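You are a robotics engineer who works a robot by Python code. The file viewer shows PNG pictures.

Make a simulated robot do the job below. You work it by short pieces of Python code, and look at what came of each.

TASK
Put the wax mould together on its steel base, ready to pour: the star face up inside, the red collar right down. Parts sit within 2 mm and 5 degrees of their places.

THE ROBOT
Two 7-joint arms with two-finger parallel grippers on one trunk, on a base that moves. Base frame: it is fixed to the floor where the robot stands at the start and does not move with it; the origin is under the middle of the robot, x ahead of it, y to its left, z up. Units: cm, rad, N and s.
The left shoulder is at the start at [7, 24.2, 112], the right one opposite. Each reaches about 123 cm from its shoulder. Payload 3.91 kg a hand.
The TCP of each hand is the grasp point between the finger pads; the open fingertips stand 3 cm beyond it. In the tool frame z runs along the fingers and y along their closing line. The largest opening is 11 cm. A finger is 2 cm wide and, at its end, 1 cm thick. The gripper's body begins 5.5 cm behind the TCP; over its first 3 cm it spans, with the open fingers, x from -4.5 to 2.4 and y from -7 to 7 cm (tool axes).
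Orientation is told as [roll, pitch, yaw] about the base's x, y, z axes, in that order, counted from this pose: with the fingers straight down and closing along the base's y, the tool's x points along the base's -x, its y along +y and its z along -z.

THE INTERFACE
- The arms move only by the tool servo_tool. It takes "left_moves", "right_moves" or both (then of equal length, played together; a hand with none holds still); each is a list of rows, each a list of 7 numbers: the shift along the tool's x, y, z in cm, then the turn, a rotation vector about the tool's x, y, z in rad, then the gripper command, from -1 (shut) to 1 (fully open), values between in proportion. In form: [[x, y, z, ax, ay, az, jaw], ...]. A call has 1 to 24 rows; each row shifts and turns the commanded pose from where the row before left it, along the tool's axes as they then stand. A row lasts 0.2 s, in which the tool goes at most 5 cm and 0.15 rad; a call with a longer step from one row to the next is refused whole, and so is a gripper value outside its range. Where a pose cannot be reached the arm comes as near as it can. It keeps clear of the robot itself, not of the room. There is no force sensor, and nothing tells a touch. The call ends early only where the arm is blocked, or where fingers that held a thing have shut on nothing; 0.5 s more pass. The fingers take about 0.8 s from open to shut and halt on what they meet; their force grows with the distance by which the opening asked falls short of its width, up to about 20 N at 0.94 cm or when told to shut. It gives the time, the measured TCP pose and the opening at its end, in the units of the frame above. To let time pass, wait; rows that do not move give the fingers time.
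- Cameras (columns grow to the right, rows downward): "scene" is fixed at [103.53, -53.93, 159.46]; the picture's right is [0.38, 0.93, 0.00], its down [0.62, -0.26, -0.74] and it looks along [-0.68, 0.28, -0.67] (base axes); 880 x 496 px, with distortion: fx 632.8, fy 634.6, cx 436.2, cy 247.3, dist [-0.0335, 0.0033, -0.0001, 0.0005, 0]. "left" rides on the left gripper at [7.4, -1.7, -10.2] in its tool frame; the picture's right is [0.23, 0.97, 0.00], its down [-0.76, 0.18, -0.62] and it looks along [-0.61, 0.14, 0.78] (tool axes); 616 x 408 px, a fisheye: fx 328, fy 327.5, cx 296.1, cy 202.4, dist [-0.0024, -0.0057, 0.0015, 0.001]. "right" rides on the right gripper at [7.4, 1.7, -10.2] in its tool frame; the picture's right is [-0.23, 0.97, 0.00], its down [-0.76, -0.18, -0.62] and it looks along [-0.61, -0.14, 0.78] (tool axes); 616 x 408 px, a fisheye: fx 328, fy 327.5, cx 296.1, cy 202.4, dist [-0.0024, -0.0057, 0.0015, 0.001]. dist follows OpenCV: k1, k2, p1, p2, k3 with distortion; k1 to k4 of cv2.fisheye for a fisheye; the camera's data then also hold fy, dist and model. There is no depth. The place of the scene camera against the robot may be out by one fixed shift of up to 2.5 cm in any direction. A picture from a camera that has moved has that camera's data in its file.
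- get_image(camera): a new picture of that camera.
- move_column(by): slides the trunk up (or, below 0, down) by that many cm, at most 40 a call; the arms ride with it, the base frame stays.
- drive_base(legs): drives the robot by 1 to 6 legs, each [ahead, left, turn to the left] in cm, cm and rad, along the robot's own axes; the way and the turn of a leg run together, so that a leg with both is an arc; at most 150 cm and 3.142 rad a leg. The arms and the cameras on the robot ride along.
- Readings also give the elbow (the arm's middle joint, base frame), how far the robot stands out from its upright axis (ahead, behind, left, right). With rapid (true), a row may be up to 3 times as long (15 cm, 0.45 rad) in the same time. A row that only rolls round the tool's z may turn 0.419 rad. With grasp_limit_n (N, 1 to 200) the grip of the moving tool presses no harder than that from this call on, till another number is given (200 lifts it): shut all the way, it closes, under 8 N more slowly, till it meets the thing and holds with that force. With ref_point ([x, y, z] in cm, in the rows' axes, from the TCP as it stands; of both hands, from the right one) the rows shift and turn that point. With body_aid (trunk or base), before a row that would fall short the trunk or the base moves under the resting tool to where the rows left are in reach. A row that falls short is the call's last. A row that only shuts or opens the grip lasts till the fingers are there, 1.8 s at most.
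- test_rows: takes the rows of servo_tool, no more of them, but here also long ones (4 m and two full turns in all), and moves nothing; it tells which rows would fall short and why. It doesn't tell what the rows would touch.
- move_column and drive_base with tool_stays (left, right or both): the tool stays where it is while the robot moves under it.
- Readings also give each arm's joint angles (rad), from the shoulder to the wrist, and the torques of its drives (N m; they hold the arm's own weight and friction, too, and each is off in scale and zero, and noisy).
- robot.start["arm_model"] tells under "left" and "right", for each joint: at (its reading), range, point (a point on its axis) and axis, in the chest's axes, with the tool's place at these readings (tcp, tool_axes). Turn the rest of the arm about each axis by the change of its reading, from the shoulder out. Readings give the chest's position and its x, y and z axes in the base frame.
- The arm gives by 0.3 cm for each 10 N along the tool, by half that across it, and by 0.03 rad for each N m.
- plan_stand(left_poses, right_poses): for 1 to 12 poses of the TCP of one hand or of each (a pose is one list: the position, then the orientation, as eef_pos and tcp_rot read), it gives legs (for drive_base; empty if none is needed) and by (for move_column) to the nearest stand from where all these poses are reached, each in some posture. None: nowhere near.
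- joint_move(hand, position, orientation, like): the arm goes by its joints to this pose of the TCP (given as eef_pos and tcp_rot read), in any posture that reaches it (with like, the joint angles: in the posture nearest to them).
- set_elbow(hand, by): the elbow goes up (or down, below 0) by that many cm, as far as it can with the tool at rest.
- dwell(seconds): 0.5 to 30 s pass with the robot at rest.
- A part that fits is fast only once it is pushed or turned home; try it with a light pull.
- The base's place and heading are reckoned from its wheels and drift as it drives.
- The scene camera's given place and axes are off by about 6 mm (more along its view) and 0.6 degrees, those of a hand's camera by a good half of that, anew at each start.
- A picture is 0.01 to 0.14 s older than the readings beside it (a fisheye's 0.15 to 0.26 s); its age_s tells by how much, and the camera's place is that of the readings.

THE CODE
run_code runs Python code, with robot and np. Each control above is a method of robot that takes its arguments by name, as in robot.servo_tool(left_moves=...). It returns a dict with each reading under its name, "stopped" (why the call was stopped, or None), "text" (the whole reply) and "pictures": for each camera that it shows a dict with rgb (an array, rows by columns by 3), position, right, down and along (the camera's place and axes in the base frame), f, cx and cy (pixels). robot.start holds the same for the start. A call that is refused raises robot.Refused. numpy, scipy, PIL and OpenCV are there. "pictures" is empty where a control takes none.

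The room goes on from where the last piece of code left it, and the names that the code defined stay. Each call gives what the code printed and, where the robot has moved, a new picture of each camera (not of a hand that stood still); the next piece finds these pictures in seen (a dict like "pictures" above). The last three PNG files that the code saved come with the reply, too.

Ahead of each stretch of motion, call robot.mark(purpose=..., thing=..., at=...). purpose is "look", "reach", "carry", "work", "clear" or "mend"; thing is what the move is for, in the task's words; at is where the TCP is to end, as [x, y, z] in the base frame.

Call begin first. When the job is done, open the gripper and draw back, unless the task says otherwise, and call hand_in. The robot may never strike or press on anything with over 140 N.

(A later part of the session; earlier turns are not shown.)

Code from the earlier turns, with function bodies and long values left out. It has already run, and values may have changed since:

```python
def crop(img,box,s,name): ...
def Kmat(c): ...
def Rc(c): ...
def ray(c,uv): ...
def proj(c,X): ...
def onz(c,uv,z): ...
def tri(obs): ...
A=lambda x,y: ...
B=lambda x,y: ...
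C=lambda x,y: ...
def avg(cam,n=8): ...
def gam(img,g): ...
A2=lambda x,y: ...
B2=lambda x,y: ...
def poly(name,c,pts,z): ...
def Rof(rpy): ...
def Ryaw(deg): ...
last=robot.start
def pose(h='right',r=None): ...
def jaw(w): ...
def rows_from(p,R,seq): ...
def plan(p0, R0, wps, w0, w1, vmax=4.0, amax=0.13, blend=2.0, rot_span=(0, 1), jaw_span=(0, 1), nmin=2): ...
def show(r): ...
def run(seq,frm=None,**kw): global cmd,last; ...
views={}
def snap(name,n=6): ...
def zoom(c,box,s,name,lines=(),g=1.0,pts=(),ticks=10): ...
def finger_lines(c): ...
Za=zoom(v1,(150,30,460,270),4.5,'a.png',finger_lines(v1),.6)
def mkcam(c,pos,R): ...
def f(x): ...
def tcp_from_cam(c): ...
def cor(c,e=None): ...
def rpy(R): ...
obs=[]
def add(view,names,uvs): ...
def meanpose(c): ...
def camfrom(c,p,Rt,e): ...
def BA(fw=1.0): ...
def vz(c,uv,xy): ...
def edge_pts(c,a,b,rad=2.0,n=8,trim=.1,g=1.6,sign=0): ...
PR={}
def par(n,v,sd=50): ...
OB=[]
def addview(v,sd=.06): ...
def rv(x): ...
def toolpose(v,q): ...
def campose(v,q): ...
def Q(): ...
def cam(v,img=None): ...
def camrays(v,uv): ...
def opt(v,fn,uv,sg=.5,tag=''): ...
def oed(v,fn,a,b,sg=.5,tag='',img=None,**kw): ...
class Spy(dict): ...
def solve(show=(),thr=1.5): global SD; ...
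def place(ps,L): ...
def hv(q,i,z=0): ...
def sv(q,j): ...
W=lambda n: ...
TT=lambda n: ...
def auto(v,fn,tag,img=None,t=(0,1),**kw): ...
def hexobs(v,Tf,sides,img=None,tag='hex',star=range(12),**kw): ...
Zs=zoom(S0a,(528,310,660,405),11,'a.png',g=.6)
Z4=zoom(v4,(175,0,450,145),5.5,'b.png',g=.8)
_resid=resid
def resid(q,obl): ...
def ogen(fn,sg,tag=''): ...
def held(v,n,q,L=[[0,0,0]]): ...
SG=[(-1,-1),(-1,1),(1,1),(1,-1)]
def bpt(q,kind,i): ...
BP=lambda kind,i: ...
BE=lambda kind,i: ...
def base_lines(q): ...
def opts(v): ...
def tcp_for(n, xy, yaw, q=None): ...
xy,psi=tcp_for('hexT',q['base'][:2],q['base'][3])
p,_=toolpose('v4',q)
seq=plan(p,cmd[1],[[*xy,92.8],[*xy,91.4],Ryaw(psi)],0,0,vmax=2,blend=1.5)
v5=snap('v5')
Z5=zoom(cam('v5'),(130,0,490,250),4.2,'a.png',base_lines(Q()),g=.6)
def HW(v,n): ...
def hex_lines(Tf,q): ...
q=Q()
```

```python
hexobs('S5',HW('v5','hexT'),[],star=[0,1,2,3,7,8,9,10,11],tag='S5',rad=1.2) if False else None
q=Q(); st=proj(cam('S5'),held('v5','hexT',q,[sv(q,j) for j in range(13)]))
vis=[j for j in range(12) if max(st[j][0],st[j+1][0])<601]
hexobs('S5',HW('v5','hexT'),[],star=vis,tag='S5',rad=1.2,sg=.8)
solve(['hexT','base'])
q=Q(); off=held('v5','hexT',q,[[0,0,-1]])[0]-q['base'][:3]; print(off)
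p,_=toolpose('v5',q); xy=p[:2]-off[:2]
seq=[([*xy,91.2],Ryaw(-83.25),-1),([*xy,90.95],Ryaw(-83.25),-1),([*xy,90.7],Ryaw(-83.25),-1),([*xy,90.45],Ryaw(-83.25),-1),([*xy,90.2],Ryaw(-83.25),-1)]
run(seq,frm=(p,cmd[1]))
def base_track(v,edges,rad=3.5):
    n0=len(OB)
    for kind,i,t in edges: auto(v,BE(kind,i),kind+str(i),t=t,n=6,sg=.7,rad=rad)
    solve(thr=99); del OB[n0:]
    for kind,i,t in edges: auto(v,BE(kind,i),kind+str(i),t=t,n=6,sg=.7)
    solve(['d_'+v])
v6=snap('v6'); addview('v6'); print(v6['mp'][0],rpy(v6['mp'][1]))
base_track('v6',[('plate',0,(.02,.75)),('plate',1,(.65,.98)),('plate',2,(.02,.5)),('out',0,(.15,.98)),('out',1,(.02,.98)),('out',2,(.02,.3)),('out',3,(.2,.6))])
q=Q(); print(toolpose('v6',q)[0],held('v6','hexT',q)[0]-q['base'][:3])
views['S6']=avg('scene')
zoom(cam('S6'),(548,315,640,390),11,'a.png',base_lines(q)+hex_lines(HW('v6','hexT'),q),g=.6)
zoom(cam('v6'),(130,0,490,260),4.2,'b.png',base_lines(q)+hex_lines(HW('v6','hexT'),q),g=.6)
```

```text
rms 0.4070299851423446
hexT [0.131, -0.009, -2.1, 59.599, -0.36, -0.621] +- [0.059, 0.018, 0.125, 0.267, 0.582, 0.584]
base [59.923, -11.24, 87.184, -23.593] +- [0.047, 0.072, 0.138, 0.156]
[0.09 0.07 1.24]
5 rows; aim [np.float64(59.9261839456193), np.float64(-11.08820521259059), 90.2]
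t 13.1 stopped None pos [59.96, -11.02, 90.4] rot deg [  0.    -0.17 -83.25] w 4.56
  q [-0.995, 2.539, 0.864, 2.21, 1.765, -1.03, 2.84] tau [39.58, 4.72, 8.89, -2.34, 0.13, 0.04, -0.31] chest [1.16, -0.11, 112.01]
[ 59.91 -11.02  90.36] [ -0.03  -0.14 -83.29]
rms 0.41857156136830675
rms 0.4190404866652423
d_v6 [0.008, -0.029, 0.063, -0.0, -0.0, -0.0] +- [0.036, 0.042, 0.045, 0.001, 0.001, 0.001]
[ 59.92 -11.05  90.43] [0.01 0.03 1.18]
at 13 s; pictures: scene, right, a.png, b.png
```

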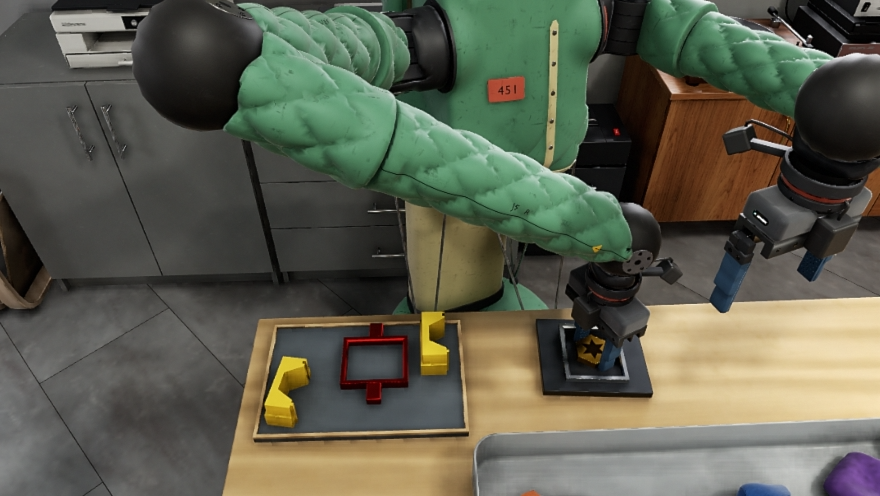

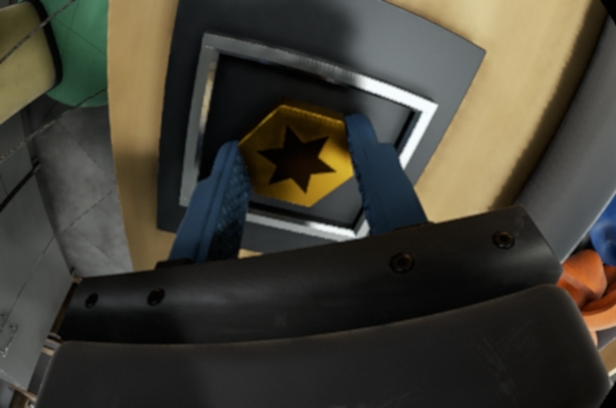

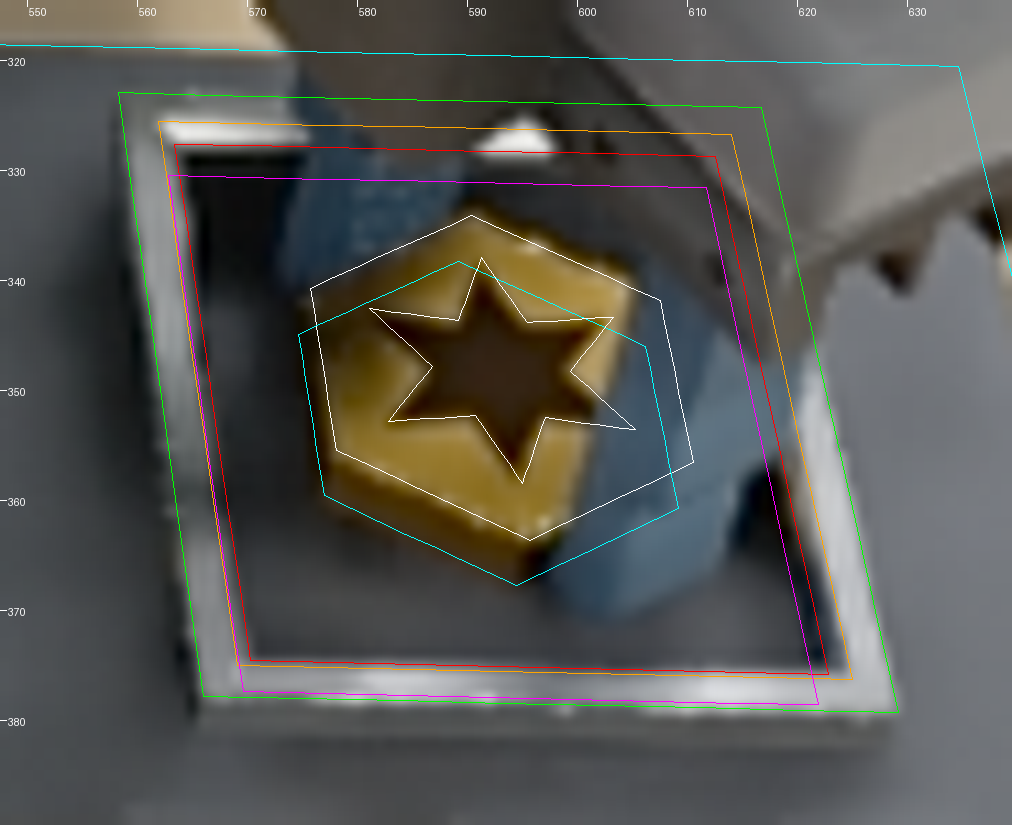

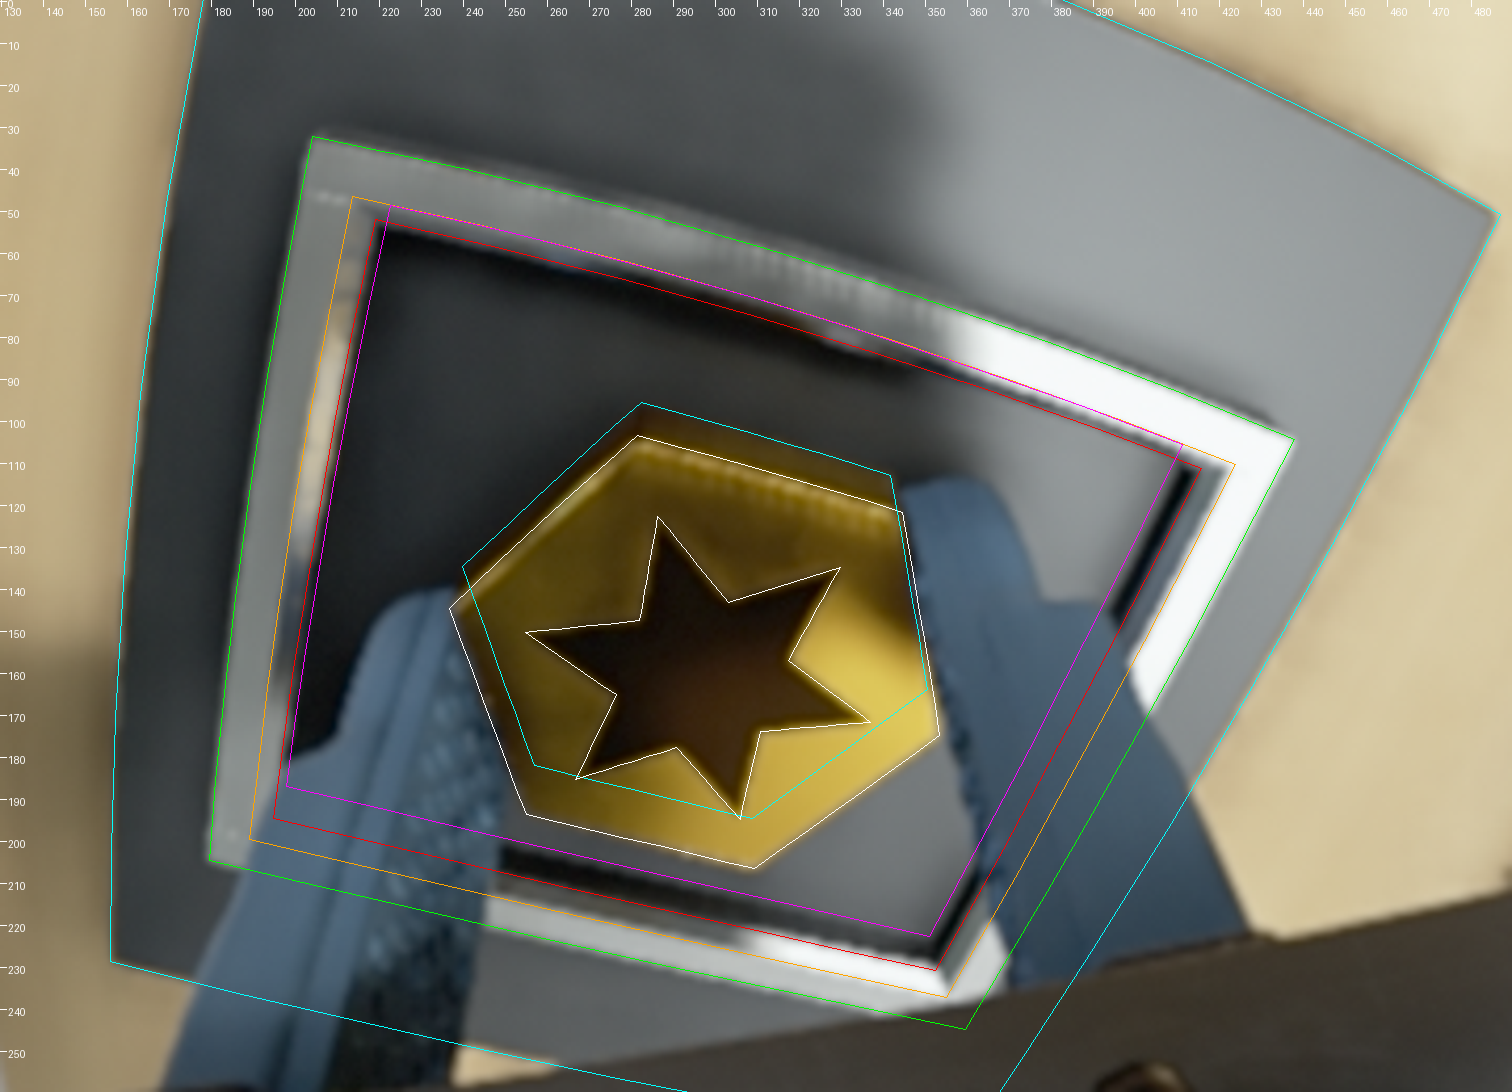

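```python
par('half',[3.9,3.3,2.68,4.17,3.57,4.4,2.2],[.2,.2,.2,.2,.2,.4,.4]) # L, D, cavity R, L low, D low, height, shoulder depth
def hl(q,n,s):
    L,D,r,L2,D2,H,hs=q['half']; a=r*.8660
    return {'back':[s*L,-D,0],'front':[s*L,0,0],'lip':[s*r,0,0],'in':[s*r/2,-a,0],'backb':[s*L2,-D2,-H],'frontb':[s*L2,0,-H],'lipb':[s*r,0,-H],'inb':[s*r/2,-a,-H],'backs':[s*L2,-D2,-hs],'fronts':[s*L2,0,-hs]}[n]
HP=lambda Tf,n,s:(lambda q:Tf(q,[hl(q,n,s)])); HE=lambda Tf,n,s,m,t:(lambda q:Tf(q,[hl(q,n,s),hl(q,m,t)]))
par('h1',[51.8,-51.7,90.9,-29.3]); par('h2',[51.1,-30.7,91,-20])
ogen(lambda q:q['h1'][2]-q['h2'][2],.02,'same z')
OB[:]=[o for o in OB if not o[5].startswith(('h1 ','h2 '))]
for k in [k for k in PR if k.startswith(('Ph1','Ph2'))]: del PR[k]
for v,n,u in obs:
    if n[:3] in('h1 ','h2 '):
        w=n.split(); kind='backb' if 'bot' in n else w[1]; opt(v,HP(W(w[0]),kind,1 if w[-1]=='near' else -1),u,.7,n)
for kind,s_,p_ in[('front',-1,(463,347)),('front',1,(312,790)),('lip',-1,(443,410)),('lip',1,(330,720)),('backb',1,(108,943)),('frontb',1,(345,968)),('backs',1,(85,858)),('fronts',1,(322,885))]: opt('S',HP(W('h1'),kind,s_),A2(*p_),.7,'h1 '+kind)
for kind,s_,p_ in[('front',-1,(1032,58)),('front',1,(1052,446)),('lip',-1,(1030,118)),('in',-1,(893,186)),('in',1,(897,320)),('lip',1,(1043,378)),('backb',1,(820,632)),('frontb',1,(1052,629)),('backs',1,(818,549)),('fronts',1,(1053,545))]: opt('S',HP(W('h2'),kind,s_),B2(*p_),.7,'h2 '+kind)
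opt('v0',HP(W('h1'),'backb',1),C(148,530),.8,'h1 bb'); opt('v0',HP(W('h2'),'backb',1),C(985,445),1,'h2 bb'); opt('v0',HP(W('h1'),'front',-1),C(570,293),.8,'h1 f'); opt('v0',HP(W('h1'),'front',1),C(388,667),.8,'h1 f')
opt('v1',HP(W('h1'),'frontb',-1),Za(995,308),1,'h1 fb')
solve(['half','h1','h2','hex0','base','hexT','rim'])
q=Q(); print('insert top over floor',q['hex0'][2]-(q['h1'][2]-q['half'][5]),'over plate',held('v6','hexT',q)[0]-q['base'][:3])
```

```text
rms 0.43196759450865313
half [3.903, 3.311, 2.631, 4.167, 3.58, 4.262, 2.085] +- [0.027, 0.039, 0.039, 0.04, 0.041, 0.075, 0.105]
h1 [51.828, -51.683, 90.82, -29.617] +- [0.051, 0.066, 0.134, 0.364]
h2 [51.138, -30.422, 90.822, -19.799] +- [0.062, 0.081, 0.135, 0.495]
hex0 [43.048, -49.878, 87.683, 0.356] +- [0.046, 0.062, 0.136, 0.207]
base [59.916, -11.213, 87.148, -23.58] +- [0.039, 0.067, 0.135, 0.144]
hexT [0.128, -0.007, -2.096, 59.6, -0.4, -0.617] +- [0.058, 0.018, 0.124, 0.263, 0.58, 0.582]
rim [4.219, 3.633, 0.708, 0.224, 0.856, 0.653, 0.641] +- [0.019, 0.018, 0.014, 0.018, 0.028, 0.047, 0.116]
insert top over floor 1.1249325448371081 over plate [0.01 0.03 1.18]
at 13 s; pictures: none, as the robot has not moved
```

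```python
cmd=(np.array(cmd[0],float),cmd[1])
g1=place(q['h1'],[0,-1.9,0]); psi1=q['h1'][3]-90
up=cmd[0]+[0,0,3.3]
s1=[(cmd[0],cmd[1],jaw(5.3))]+plan(cmd[0],cmd[1],[up,cmd[1]],5.3,5.3,vmax=2)
s2=plan(up,cmd[1],[[58.5,-18,96.8],[g1[0],g1[1],95.6],Ryaw(psi1)],5.3,9.8,blend=3)
t=robot.test_rows(right_moves=rows_from(*cmd,s1+s2+[([g1[0],g1[1],92.1],Ryaw(psi1),1)])); print(t['text'])
if 'every row' in t['text']:
    robot.mark(purpose='clear',thing='star insert',at=up.tolist())
    run(s1,frm=cmd); v7=snap('v7'); addview('v7')
    robot.mark(purpose='reach',thing='first mould half',at=[float(g1[0]),float(g1[1]),92.1])
    run(s2,frm=cmd); v8=snap('v8'); addview('v8'); print(v8['mp'][0],rpy(v8['mp'][1]))
    views['S8']=avg('scene')
def half_lines(Tf,q):
    f=lambda l:Tf(q,[hl(q,n,s) for n,s in l])
    return [(f([('front',-1),('back',-1),('back',1),('front',1),('lip',1),('in',1),('in',-1),('lip',-1),('front',-1)]),'blue'),(f([('frontb',-1),('backb',-1),('backb',1),('frontb',1),('lipb',1),('inb',1),('inb',-1),('lipb',-1),('frontb',-1)]),'cyan'),(f([('fronts',-1),('backs',-1),('backs',1),('fronts',1)]),'magenta')]
Z7=zoom(cam('v7'),(150,0,460,220),4.2,'a.png',g=.6)
Z8=zoom(cam('v8'),(150,40,460,260),4.8,'b.png',half_lines(W('h1'),q),g=.7)
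```

```text
every row is in reach
5 rows; aim [ 59.93 -11.09  93.5 ]
t 14.7 stopped None pos [59.85, -11.22, 93.6] rot deg [ -0.06  -0.17 -83.25] w 5.26
  q [-0.958, 2.522, 0.892, 2.21, 1.819, -1.066, 2.812] tau [41.86, 4.46, 10.85, -3.99, 0.01, 0.06, -0.23] chest [1.15, -0.1, 112.02]
13 rows; aim [ 50.89 -53.33  95.6 ]
t 17.8 stopped None pos [50.74, -53.4, 95.63] rot deg [   0.11    0.23 -119.58] w 9.75
  q [-0.471, 1.436, 0.614, 2.253, 1.559, -1.745, 2.697] tau [16.17, 30.4, 11.56, -0.18, -0.01, 0.14, -0.19] chest [0.84, -0.4, 111.96]
[ 50.69 -53.43  95.55] [   0.03    0.21 -119.52]
at 18 s; pictures: scene, right, a.png, b.png
```

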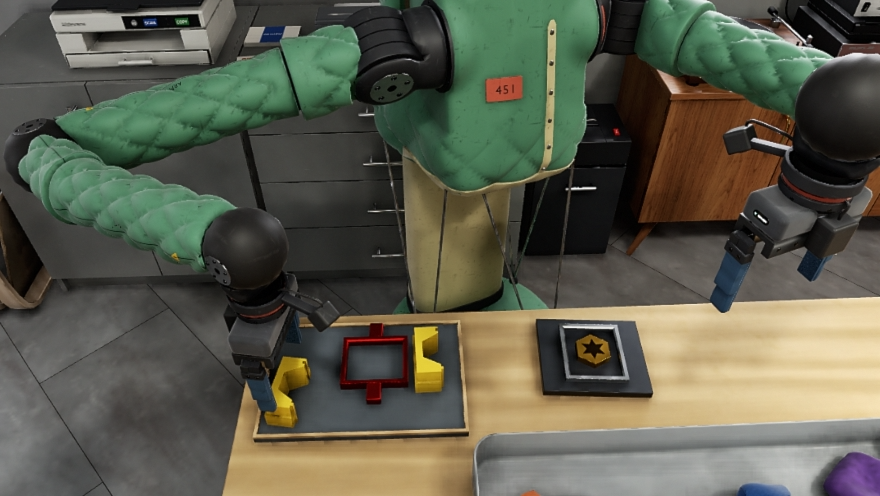

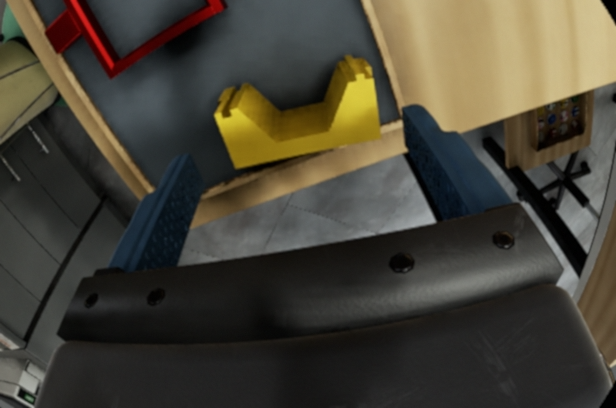

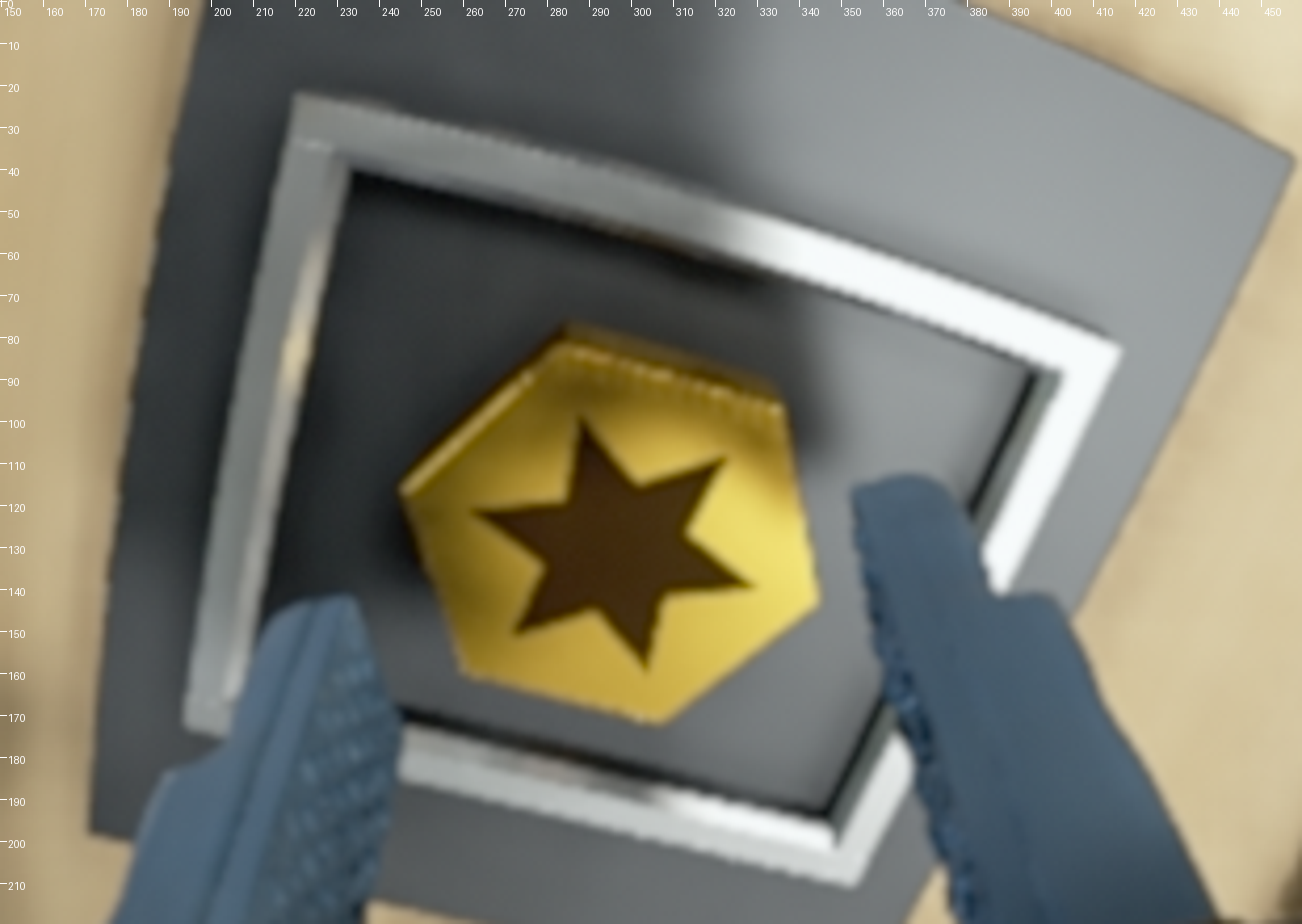

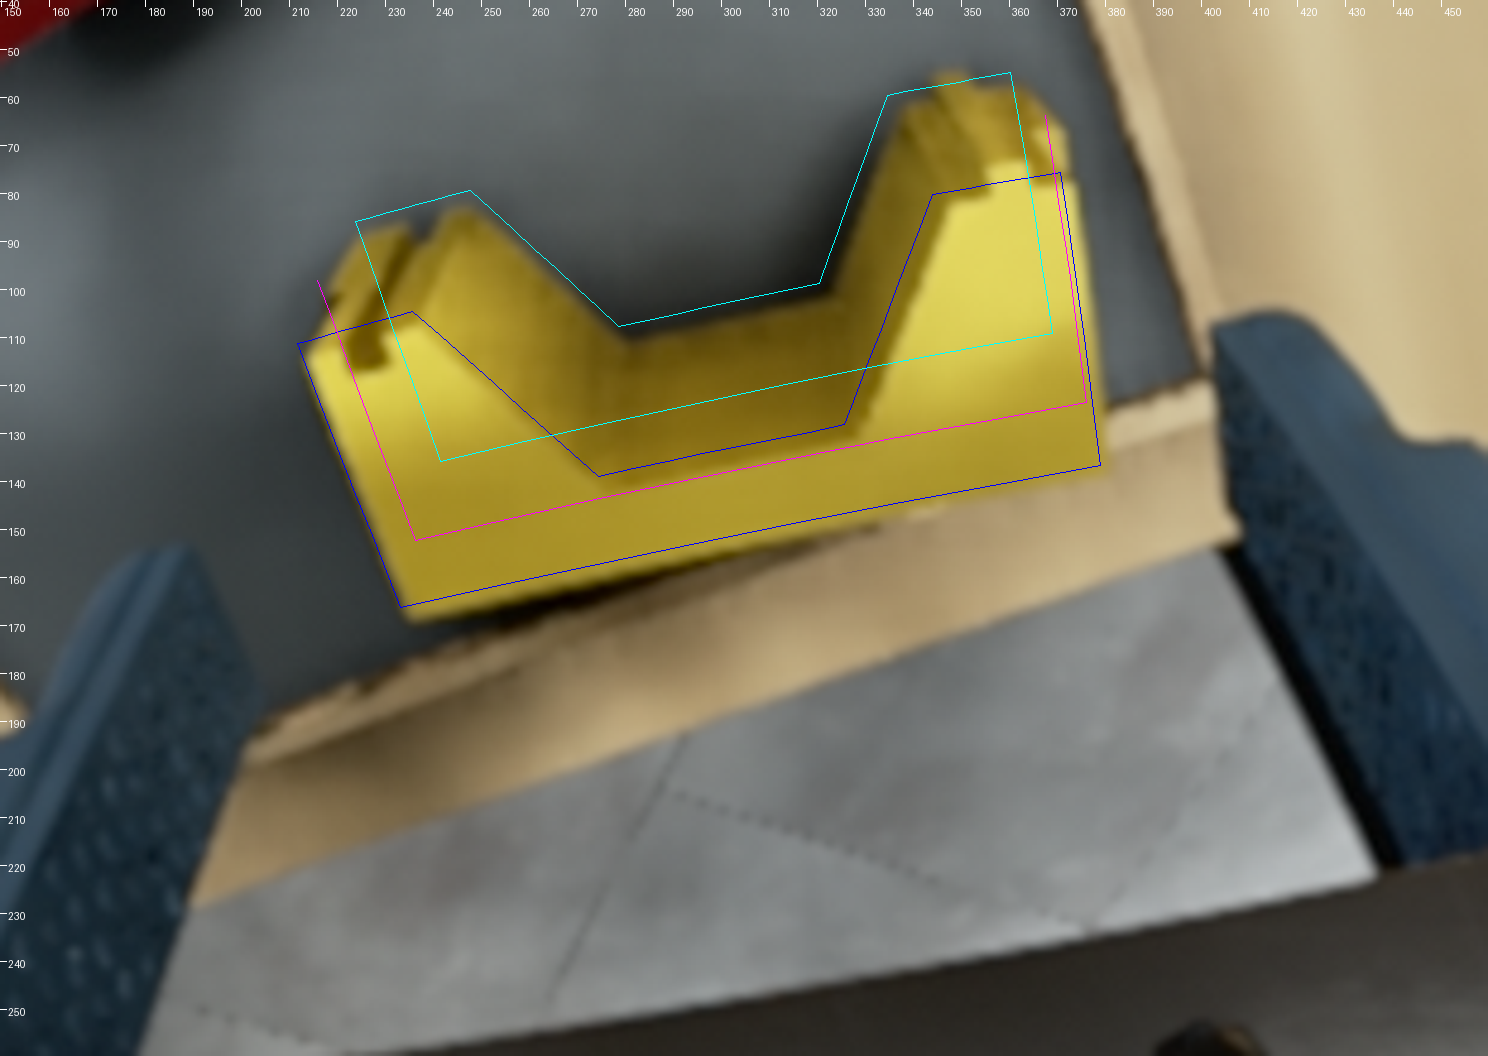

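```python
zoom(views['S6'],(240,295,670,450),3.5,'a.png',ticks=20)
zoom(views['S8'],(240,295,670,450),3.5,'b.png',ticks=20)
Zs8=zoom(cam('S8'),(330,305,470,410),10,'c.png',half_lines(W('h2'),q),g=.7)
print(last['text'])
```

```text
time_s: 17.8
left_eef_pos: [74.19, -3.35, 114.42]
left_tcp_rot: [0.0, 0.002, 0.001]
left_width: 11.01
left_joint angles: [1.548, 0.354, -1.117, 1.682, 1.595, -2.014, 1.328]
left_joint torques: [52.07, 0.19, 16.88, -1.7, -0.23, -0.12, 0.26]
left_elbow: [58.9, 40.04, 112.38]
right_eef_pos: [50.74, -53.4, 95.63]
right_tcp_rot: [0.002, 0.004, -2.087]
right_width: 9.75
right_joint angles: [-0.471, 1.436, 0.614, 2.253, 1.559, -1.745, 2.697]
right_joint torques: [16.17, 30.4, 11.56, -0.18, -0.01, 0.14, -0.19]
right_elbow: [7.35, -78.03, 106.4]
right joints allow a turn about the tool's z of: [0.175, -5.585]
trunk travel left (down, up): [-56.5, 37.5]
robot x, y, heading: [0.19, -0.0, -0.001]
stands out: [79.8, 27.0, 48.4, 87.4]
chest position: [0.84, -0.4, 111.96]
chest axes: [[1.0, 0.0001, -0.0078], [0.0, 1.0, 0.0038], [0.0078, -0.0038, 1.0]]
at 18 s; pictures: a.png, b.png, c.png
```

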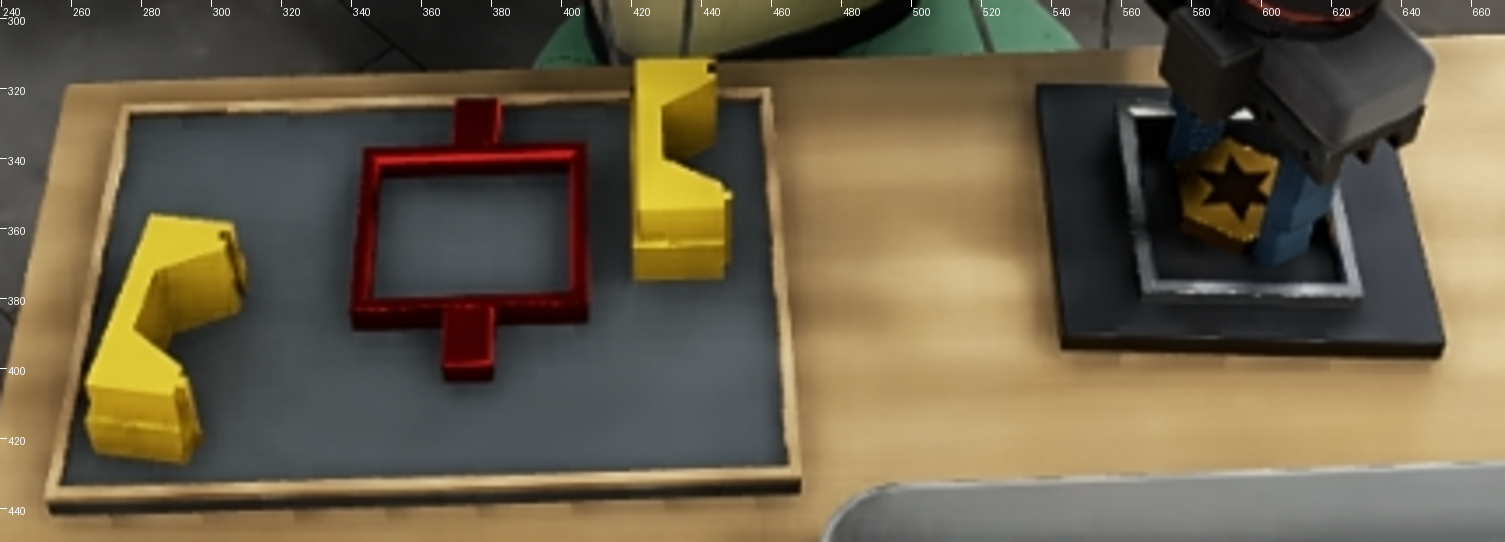

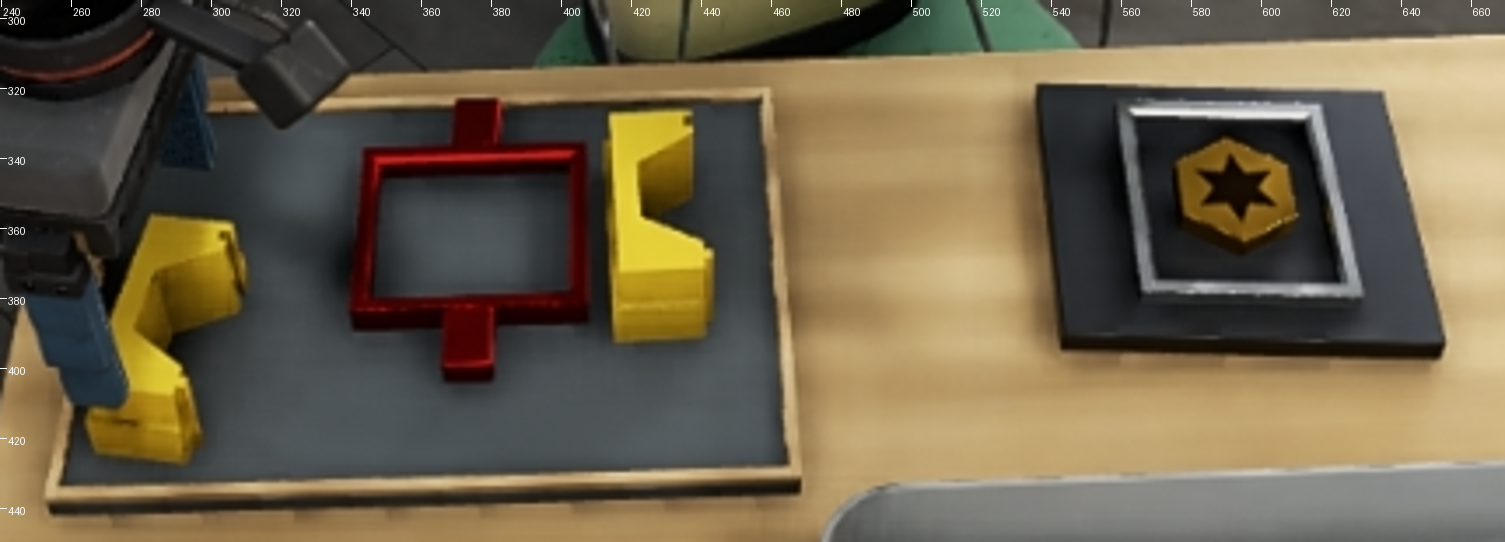

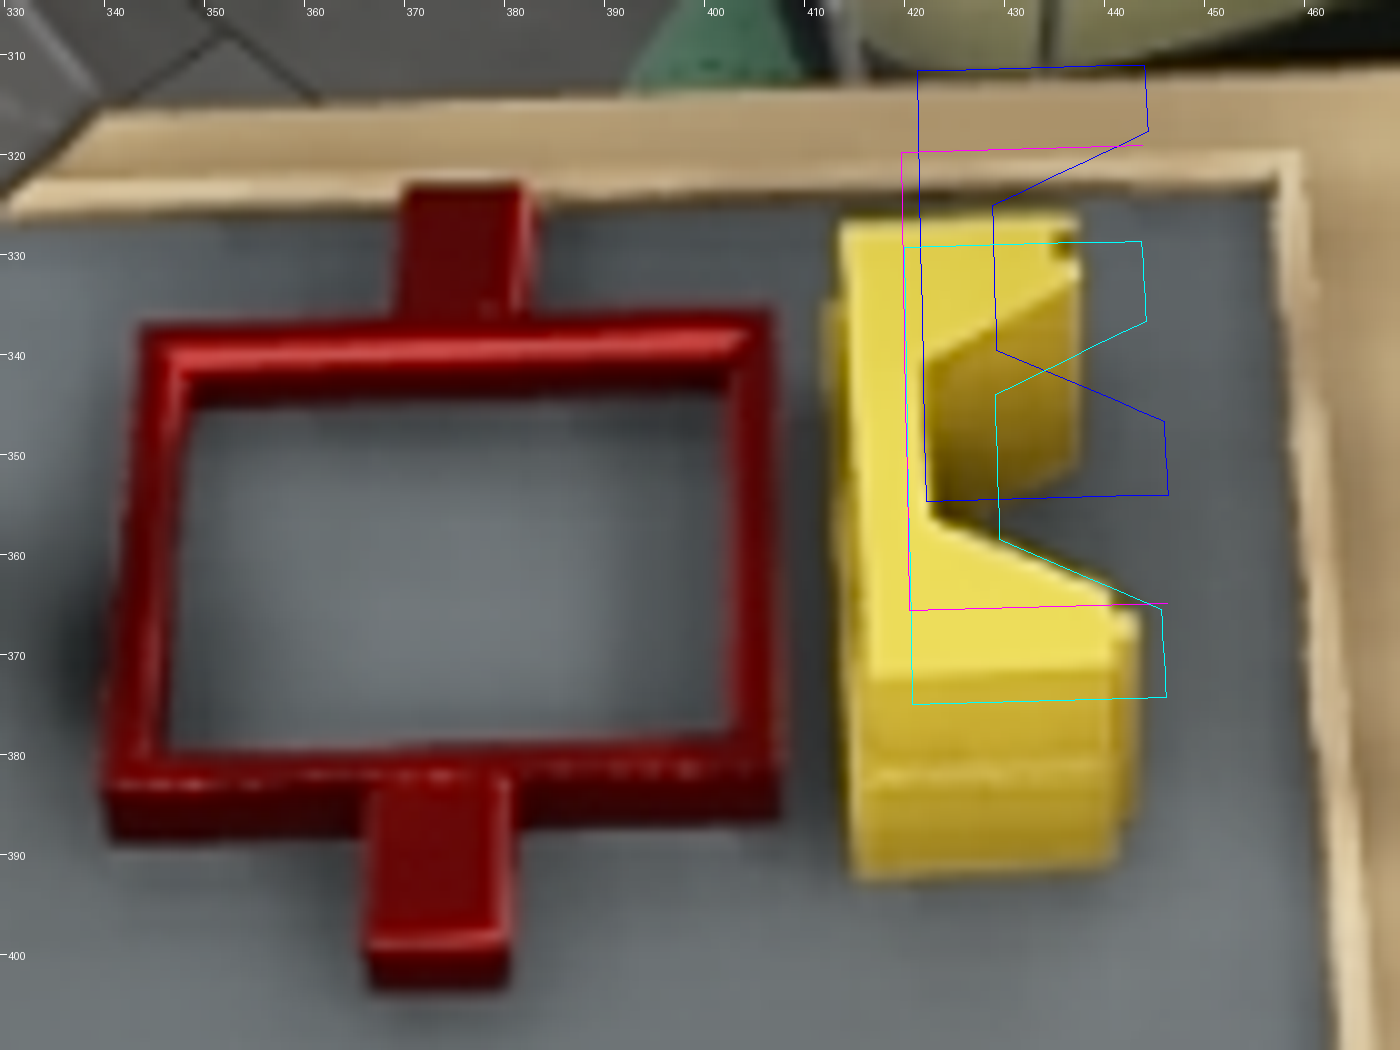

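```python
par('h2b',[53.3,-32.4,90.8,-19]); ogen(lambda q:q['h1'][2]-q['h2b'][2],.02,'same z')
for kind,s_,p_ in[('back',-1,(839,221)),('front',-1,(1077,214)),('in',-1,(924,364)),('in',1,(931,521)),('back',1,(870,680)),('front',1,(1115,666)),('backb',1,(852,882)),('frontb',1,(1118,868))]: opt('S8',HP(W('h2b'),kind,s_),Zs8(*p_),.7,'h2b '+kind)
for kind,s_,p_ in[('back',-1,(408,624)),('back',1,(1110,475)),('front',-1,(306,356)),('lip',-1,(420,321)),('in',-1,(606,490)),('in',1,(857,436)),('lip',1,(947,203))]: opt('v8',HP(W('h1'),kind,s_),Z8(*p_),.8,'h1 '+kind)
opt('v8',lambda q:q['Pcol a'],(110.8,77.8),1.2,'col a')
base_track('v7',[('plate',0,(.02,.75)),('plate',1,(.7,.98)),('plate',2,(.02,.5)),('out',0,(.02,.98)),('out',1,(.02,.98)),('out',2,(.02,.4)),('out',3,(.02,.6))])
par('hexB',[59.92,-11.2,88.3,-23.6])
n0=len(OB); hexobs('v7',W('hexB'),[],rad=3); solve(thr=99); del OB[n0:]
hexobs('v7',W('hexB'),[3,4]); hexobs('S8',W('hexB'),[],rad=1.2,sg=.8)
def halfobs(v,Tf,edges,img=None,tag='half',**kw):
    for e in edges:
        k=dict(n=5,sg=.6,trim=.15); k.update(kw)
        auto(v,HE(Tf,*e[:4]),tag+' %s%d-%s%d'%e[:4],img,t=e[4] if len(e)>4 else (0,1),**k)
TOP=[('front',-1,'back',-1),('back',-1,'back',1),('back',1,'front',1),('lip',1,'in',1),('in',1,'in',-1),('in',-1,'lip',-1)]
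BOT=[('lipb',1,'inb',1),('inb',1,'inb',-1),('inb',-1,'lipb',-1)]
halfobs('v8',W('h1'),TOP)
solve(['ext','half','h1','h2b','hexB','hexd','base','d_v8'])
q=Q()
Z8=zoom(cam('v8'),(195,40,395,180),7.5,'b.png',half_lines(W('h1'),q),g=.8,pts=opts('v8'))
```

```text
rms 0.44342615010716396
rms 0.4434981267012993
d_v7 [0.015, 0.06, -0.149, 0.0, 0.0, -0.0] +- [0.032, 0.039, 0.045, 0.001, 0.001, 0.001]
rms 0.4390993165104974
rms 0.4372940937955251
ext [-0.46, 0.006, 0.207, 0.004, 0.001, 0.007] +- [0.066, 0.036, 0.109, 0.002, 0.003, 0.002]
half [3.907, 3.307, 2.69, 4.168, 3.579, 4.279, 2.085] +- [0.017, 0.022, 0.017, 0.04, 0.035, 0.071, 0.104]
h1 [51.83, -51.721, 90.852, -29.527] +- [0.038, 0.055, 0.114, 0.216]
h2b [53.44, -32.32, 90.853, -17.853] +- [0.066, 0.077, 0.116, 0.606]
hexB [59.869, -11.236, 88.278, -23.598] +- [0.036, 0.061, 0.123, 0.262]
hexd [2.651, 1.843, 0.901, 0.114, 0.951] +- [0.014, 0.015, 0.007, 0.023, 0.069]
base [59.909, -11.245, 87.167, -23.595] +- [0.035, 0.059, 0.125, 0.136]
d_v8 [-0.011, 0.095, -0.046, 0.0, -0.0, -0.0] +- [0.047, 0.049, 0.058, 0.001, 0.001, 0.001]
at 18 s; pictures: b.png
```

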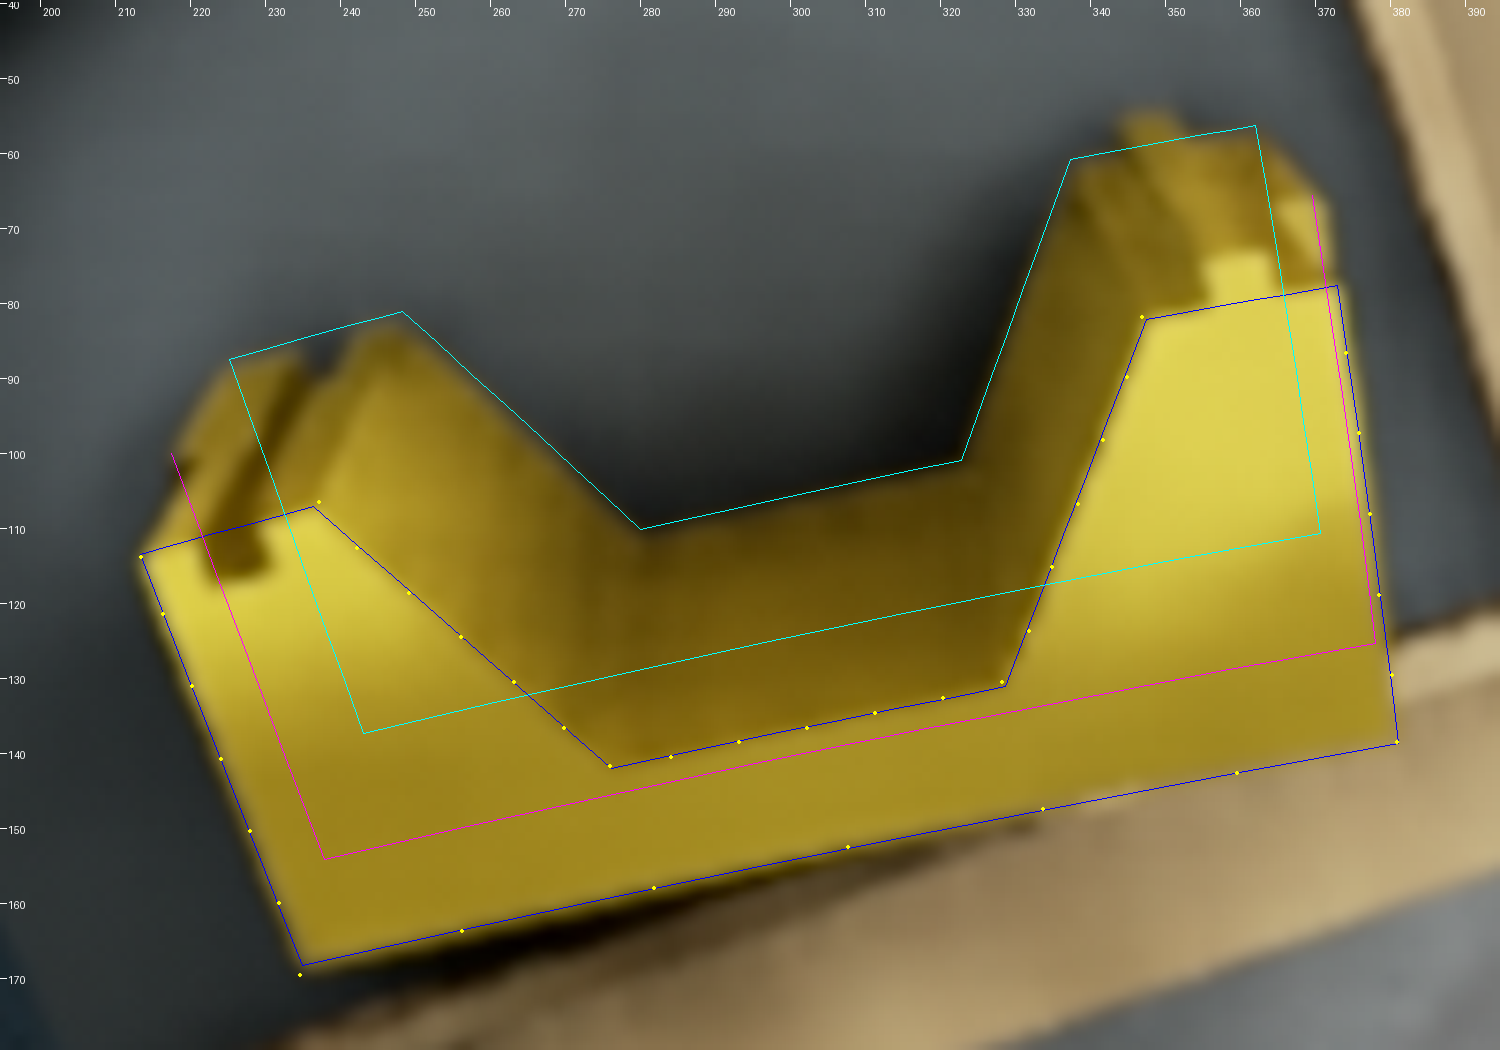

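```python
g1=place(q['h1'],[0,-1.9,0]); psi1=q['h1'][3]-90
p,_=toolpose('v8',q)
seq=plan(p,cmd[1],[[g1[0],g1[1],92.1],Ryaw(psi1)],9.8,9.0,vmax=1.6)
seq.append((seq[-1][0],seq[-1][1],-1))
run(seq,frm=(p,cmd[1]))
v9=snap('v9'); addview('v9'); print(v9['mp'][0],rpy(v9['mp'][1]))
Z9=zoom(cam('v9'),(160,50,450,240),5,'b.png',half_lines(W('h1'),q),g=.7)
```

```text
6 rows; aim [ 50.89 -53.37  92.1 ]
t 20.1 stopped None pos [51.05, -53.38, 92.49] rot deg [  -0.23    0.11 -119.58] w 7.73
  q [-0.518, 1.445, 0.579, 2.243, 1.517, -1.681, 2.69] tau [15.46, 29.13, 11.52, 0.32, 0.11, 0.12, -0.26] chest [0.81, -0.39, 112.09]
[ 51.01 -53.42  92.39] [  -0.22    0.13 -119.56]
at 20 s; pictures: scene, right, b.png
```

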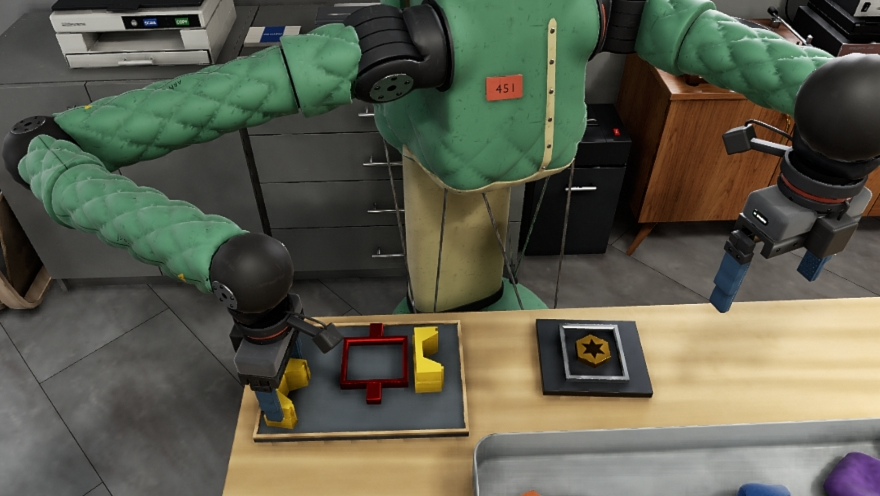

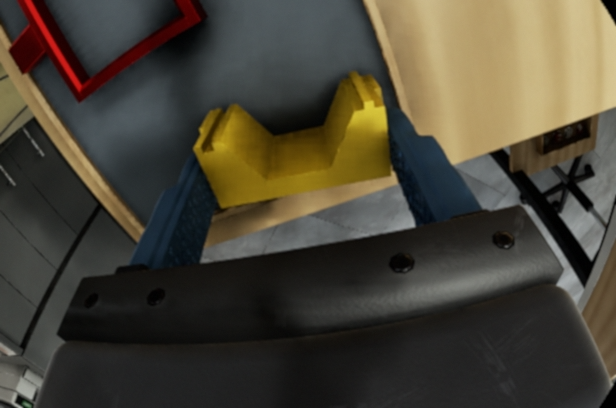

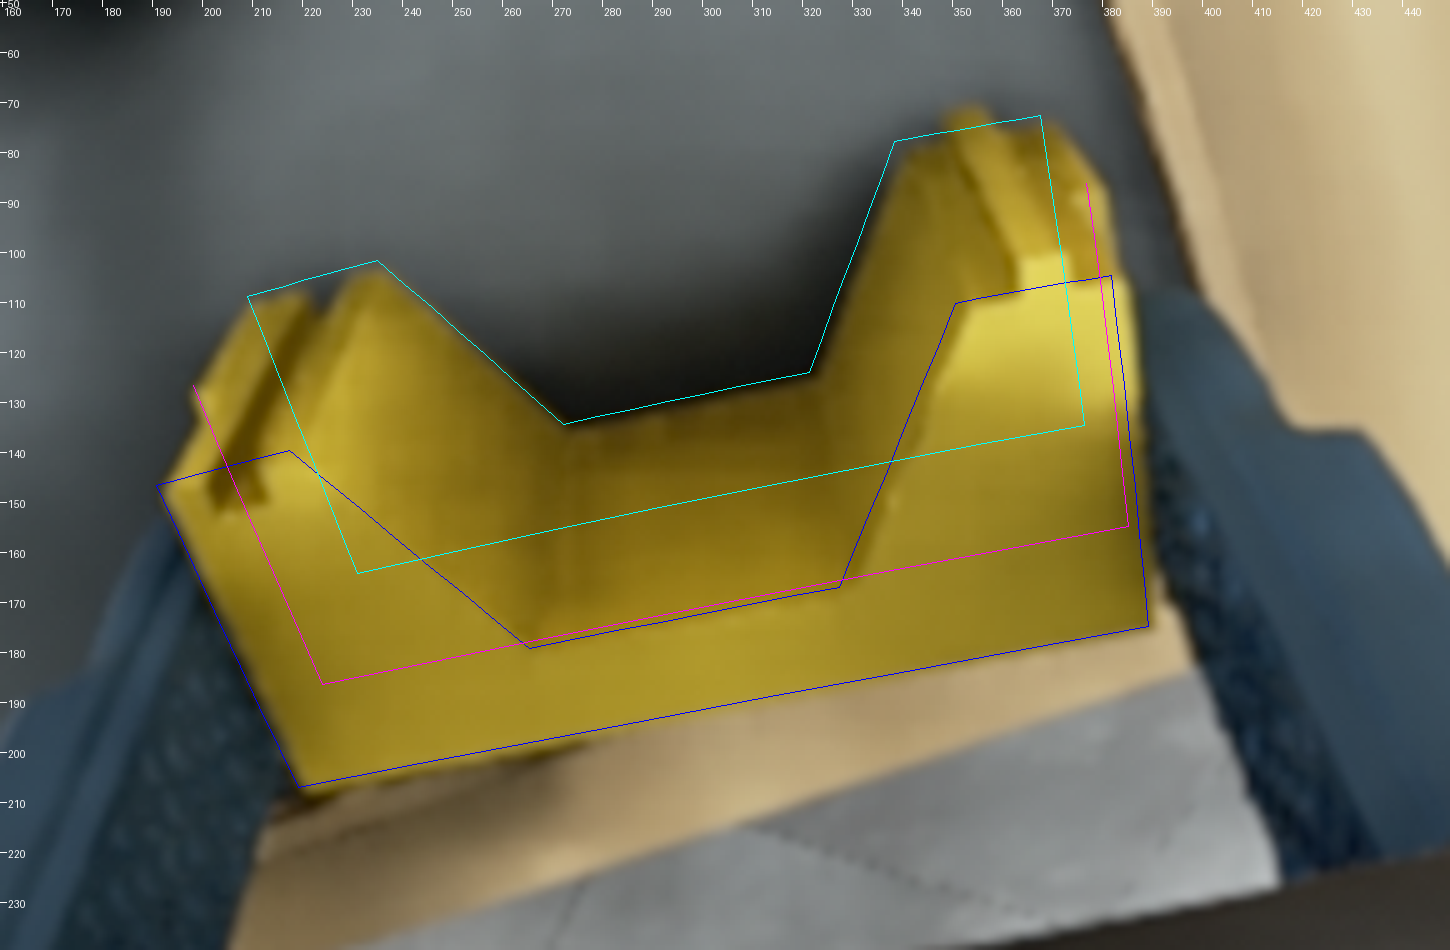

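```python
par('h1T',[-1.9,0,-1.5,90,0,0],[5,.03,5,1,1,1])
for kind,s_,p_ in[('back',-1,(304,798)),('back',1,(1157,629)),('front',-1,(160,494)),('front',1,(1130,280)),('in',1,(850,590)),('lip',1,(968,306)),('in',-1,(538,656))]: opt('T',HP(TT('h1T'),kind,s_),Z9(*p_),1,'h1T '+kind)
opt('v9',lambda q:q['Pcol a'],(79,102),1.2,'col a')
ogen(lambda q:(held('v9','h1T',q)[0]-q['h1'][:3])[2],.03,'z same')
ogen(lambda q:(held('v9','h1T',q)[0]-q['h1'][:3])@Ryaw(-119.5)[:,0],.04,'x same')
solve(thr=99)
halfobs('T',TT('h1T'),TOP[:5],'v9','h1T')
halfobs('T',TT('h1T'),BOT,'v9','h1T',rad=3,sg=1.0)
solve(['half','h1T','d_v9','ext'])
q=Q()
ey=rv([0,0,np.radians(q['base'][3])])[:2,1]; ex=rv([0,0,np.radians(q['base'][3])])[:2,0]
xy,psi=tcp_for('h1T',q['base'][:2]+.05*ey,q['base'][3]+180); print(xy,psi)
p,_=toolpose('v9',q)
seq=plan(p,cmd[1],[[p[0],p[1],100.2],[xy[0]-1,xy[1]-4,100.2],[*xy,95.0],(1,Ryaw(psi))],0,0,blend=[4,6],amax=.1495,rot_span=(.004,1))
print(len(seq)); t=robot.test_rows(right_moves=rows_from(p,cmd[1],seq)[:24]); print(t['text'])
for s_ in seq: print(s_[0],round(rpy(s_[1])[2]),end='; ')
```

```text
rms 0.43592415517209754
rms 0.4506046025610101
half [3.906, 3.308, 2.693, 4.196, 3.571, 4.195, 2.04] +- [0.016, 0.019, 0.015, 0.037, 0.035, 0.057, 0.102]
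h1T [-1.867, -0.011, -1.491, 89.846, -0.103, -0.462] +- [0.048, 0.019, 0.107, 0.28, 0.317, 0.451]
d_v9 [0.032, -0.008, -0.023, -0.0, -0.0, 0.0] +- [0.057, 0.046, 0.046, 0.001, 0.001, 0.001]
ext [-0.442, 0.01, 0.184, 0.004, 0.001, 0.007] +- [0.065, 0.033, 0.108, 0.002, 0.003, 0.002]
[60.67 -9.47] 66.53845662126837
24
every row is in reach
[ 51.04 -53.43  93.24] -117; [ 51.04 -53.43  95.11] -111; [ 51.07 -53.3   97.52] -102; [ 51.33 -52.08  99.52] -94; [ 51.81 -49.84 100.19] -85; [ 52.32 -47.48 100.2 ] -77; [ 52.83 -45.12 100.2 ] -68; [ 53.34 -42.75 100.2 ] -60; [ 53.85 -40.39 100.2 ] -51; [ 54.37 -38.02 100.2 ] -43; [ 54.88 -35.66 100.2 ] -34; [ 55.39 -33.29 100.2 ] -26; [ 55.9  -30.93 100.2 ] -17; [ 56.41 -28.56 100.2 ] -9; [ 56.92 -26.2  100.2 ] 0; [ 57.43 -23.83 100.2 ] 8; [ 57.94 -21.47 100.2 ] 17; [ 58.45 -19.1  100.2 ] 25; [ 58.96 -16.75 100.05] 34; [ 59.47 -14.44  99.55] 42; [ 59.96 -12.34  98.47] 51; [ 60.34 -10.77  96.68] 59; [60.57 -9.85 95.49] 64; [60.67 -9.47 95.  ] 67;
at 20 s; pictures: scene
```

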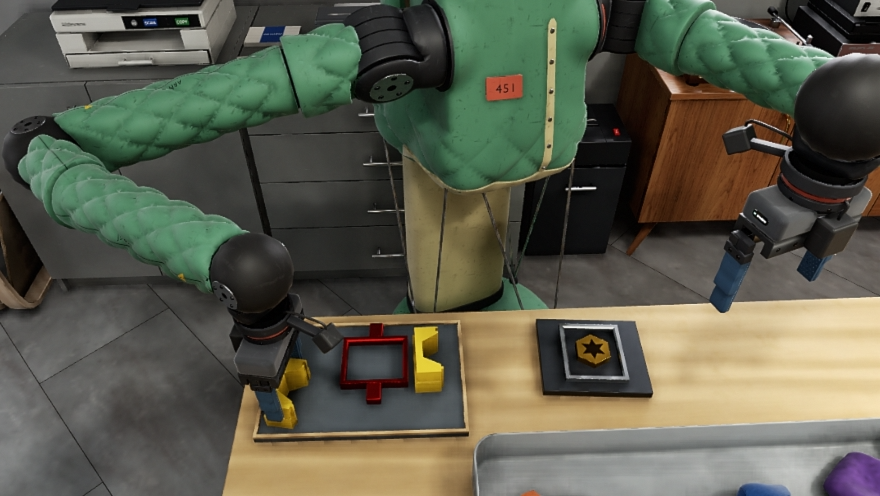

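```python
robot.mark(purpose='carry',thing='first mould half',at=[float(xy[0]),float(xy[1]),92.85])
run(seq,frm=(p,cmd[1]))
v10=snap('v10'); addview('v10'); print(v10['mp'][0],rpy(v10['mp'][1])); views['S10']=avg('scene'); q=Q()
L=base_lines(q)+hex_lines(W('hexB'),q)+half_lines(HW('v10','h1T'),q)
Z10=zoom(cam('v10'),(140,0,460,230),4.7,'b.png',L,g=.6)
zoom(cam('S10'),(548,300,650,390),11,'a.png',L,g=.6)
```

```text
24 rows; aim [60.67 -9.47 95.  ]
t 25.3 stopped None pos [60.72, -9.48, 94.83] rot deg [ 0.11  0.06 66.29] w 7.73
  q [-1.037, 2.506, 1.016, 2.182, 1.808, -1.164, 0.22] tau [43.34, 3.76, 11.68, -4.21, -0.21, 0.07, -0.25] chest [1.06, -0.2, 111.92]
[60.68 -9.4  94.78] [ 0.09  0.11 66.38]
at 25 s; pictures: scene, right, b.png, a.png
```

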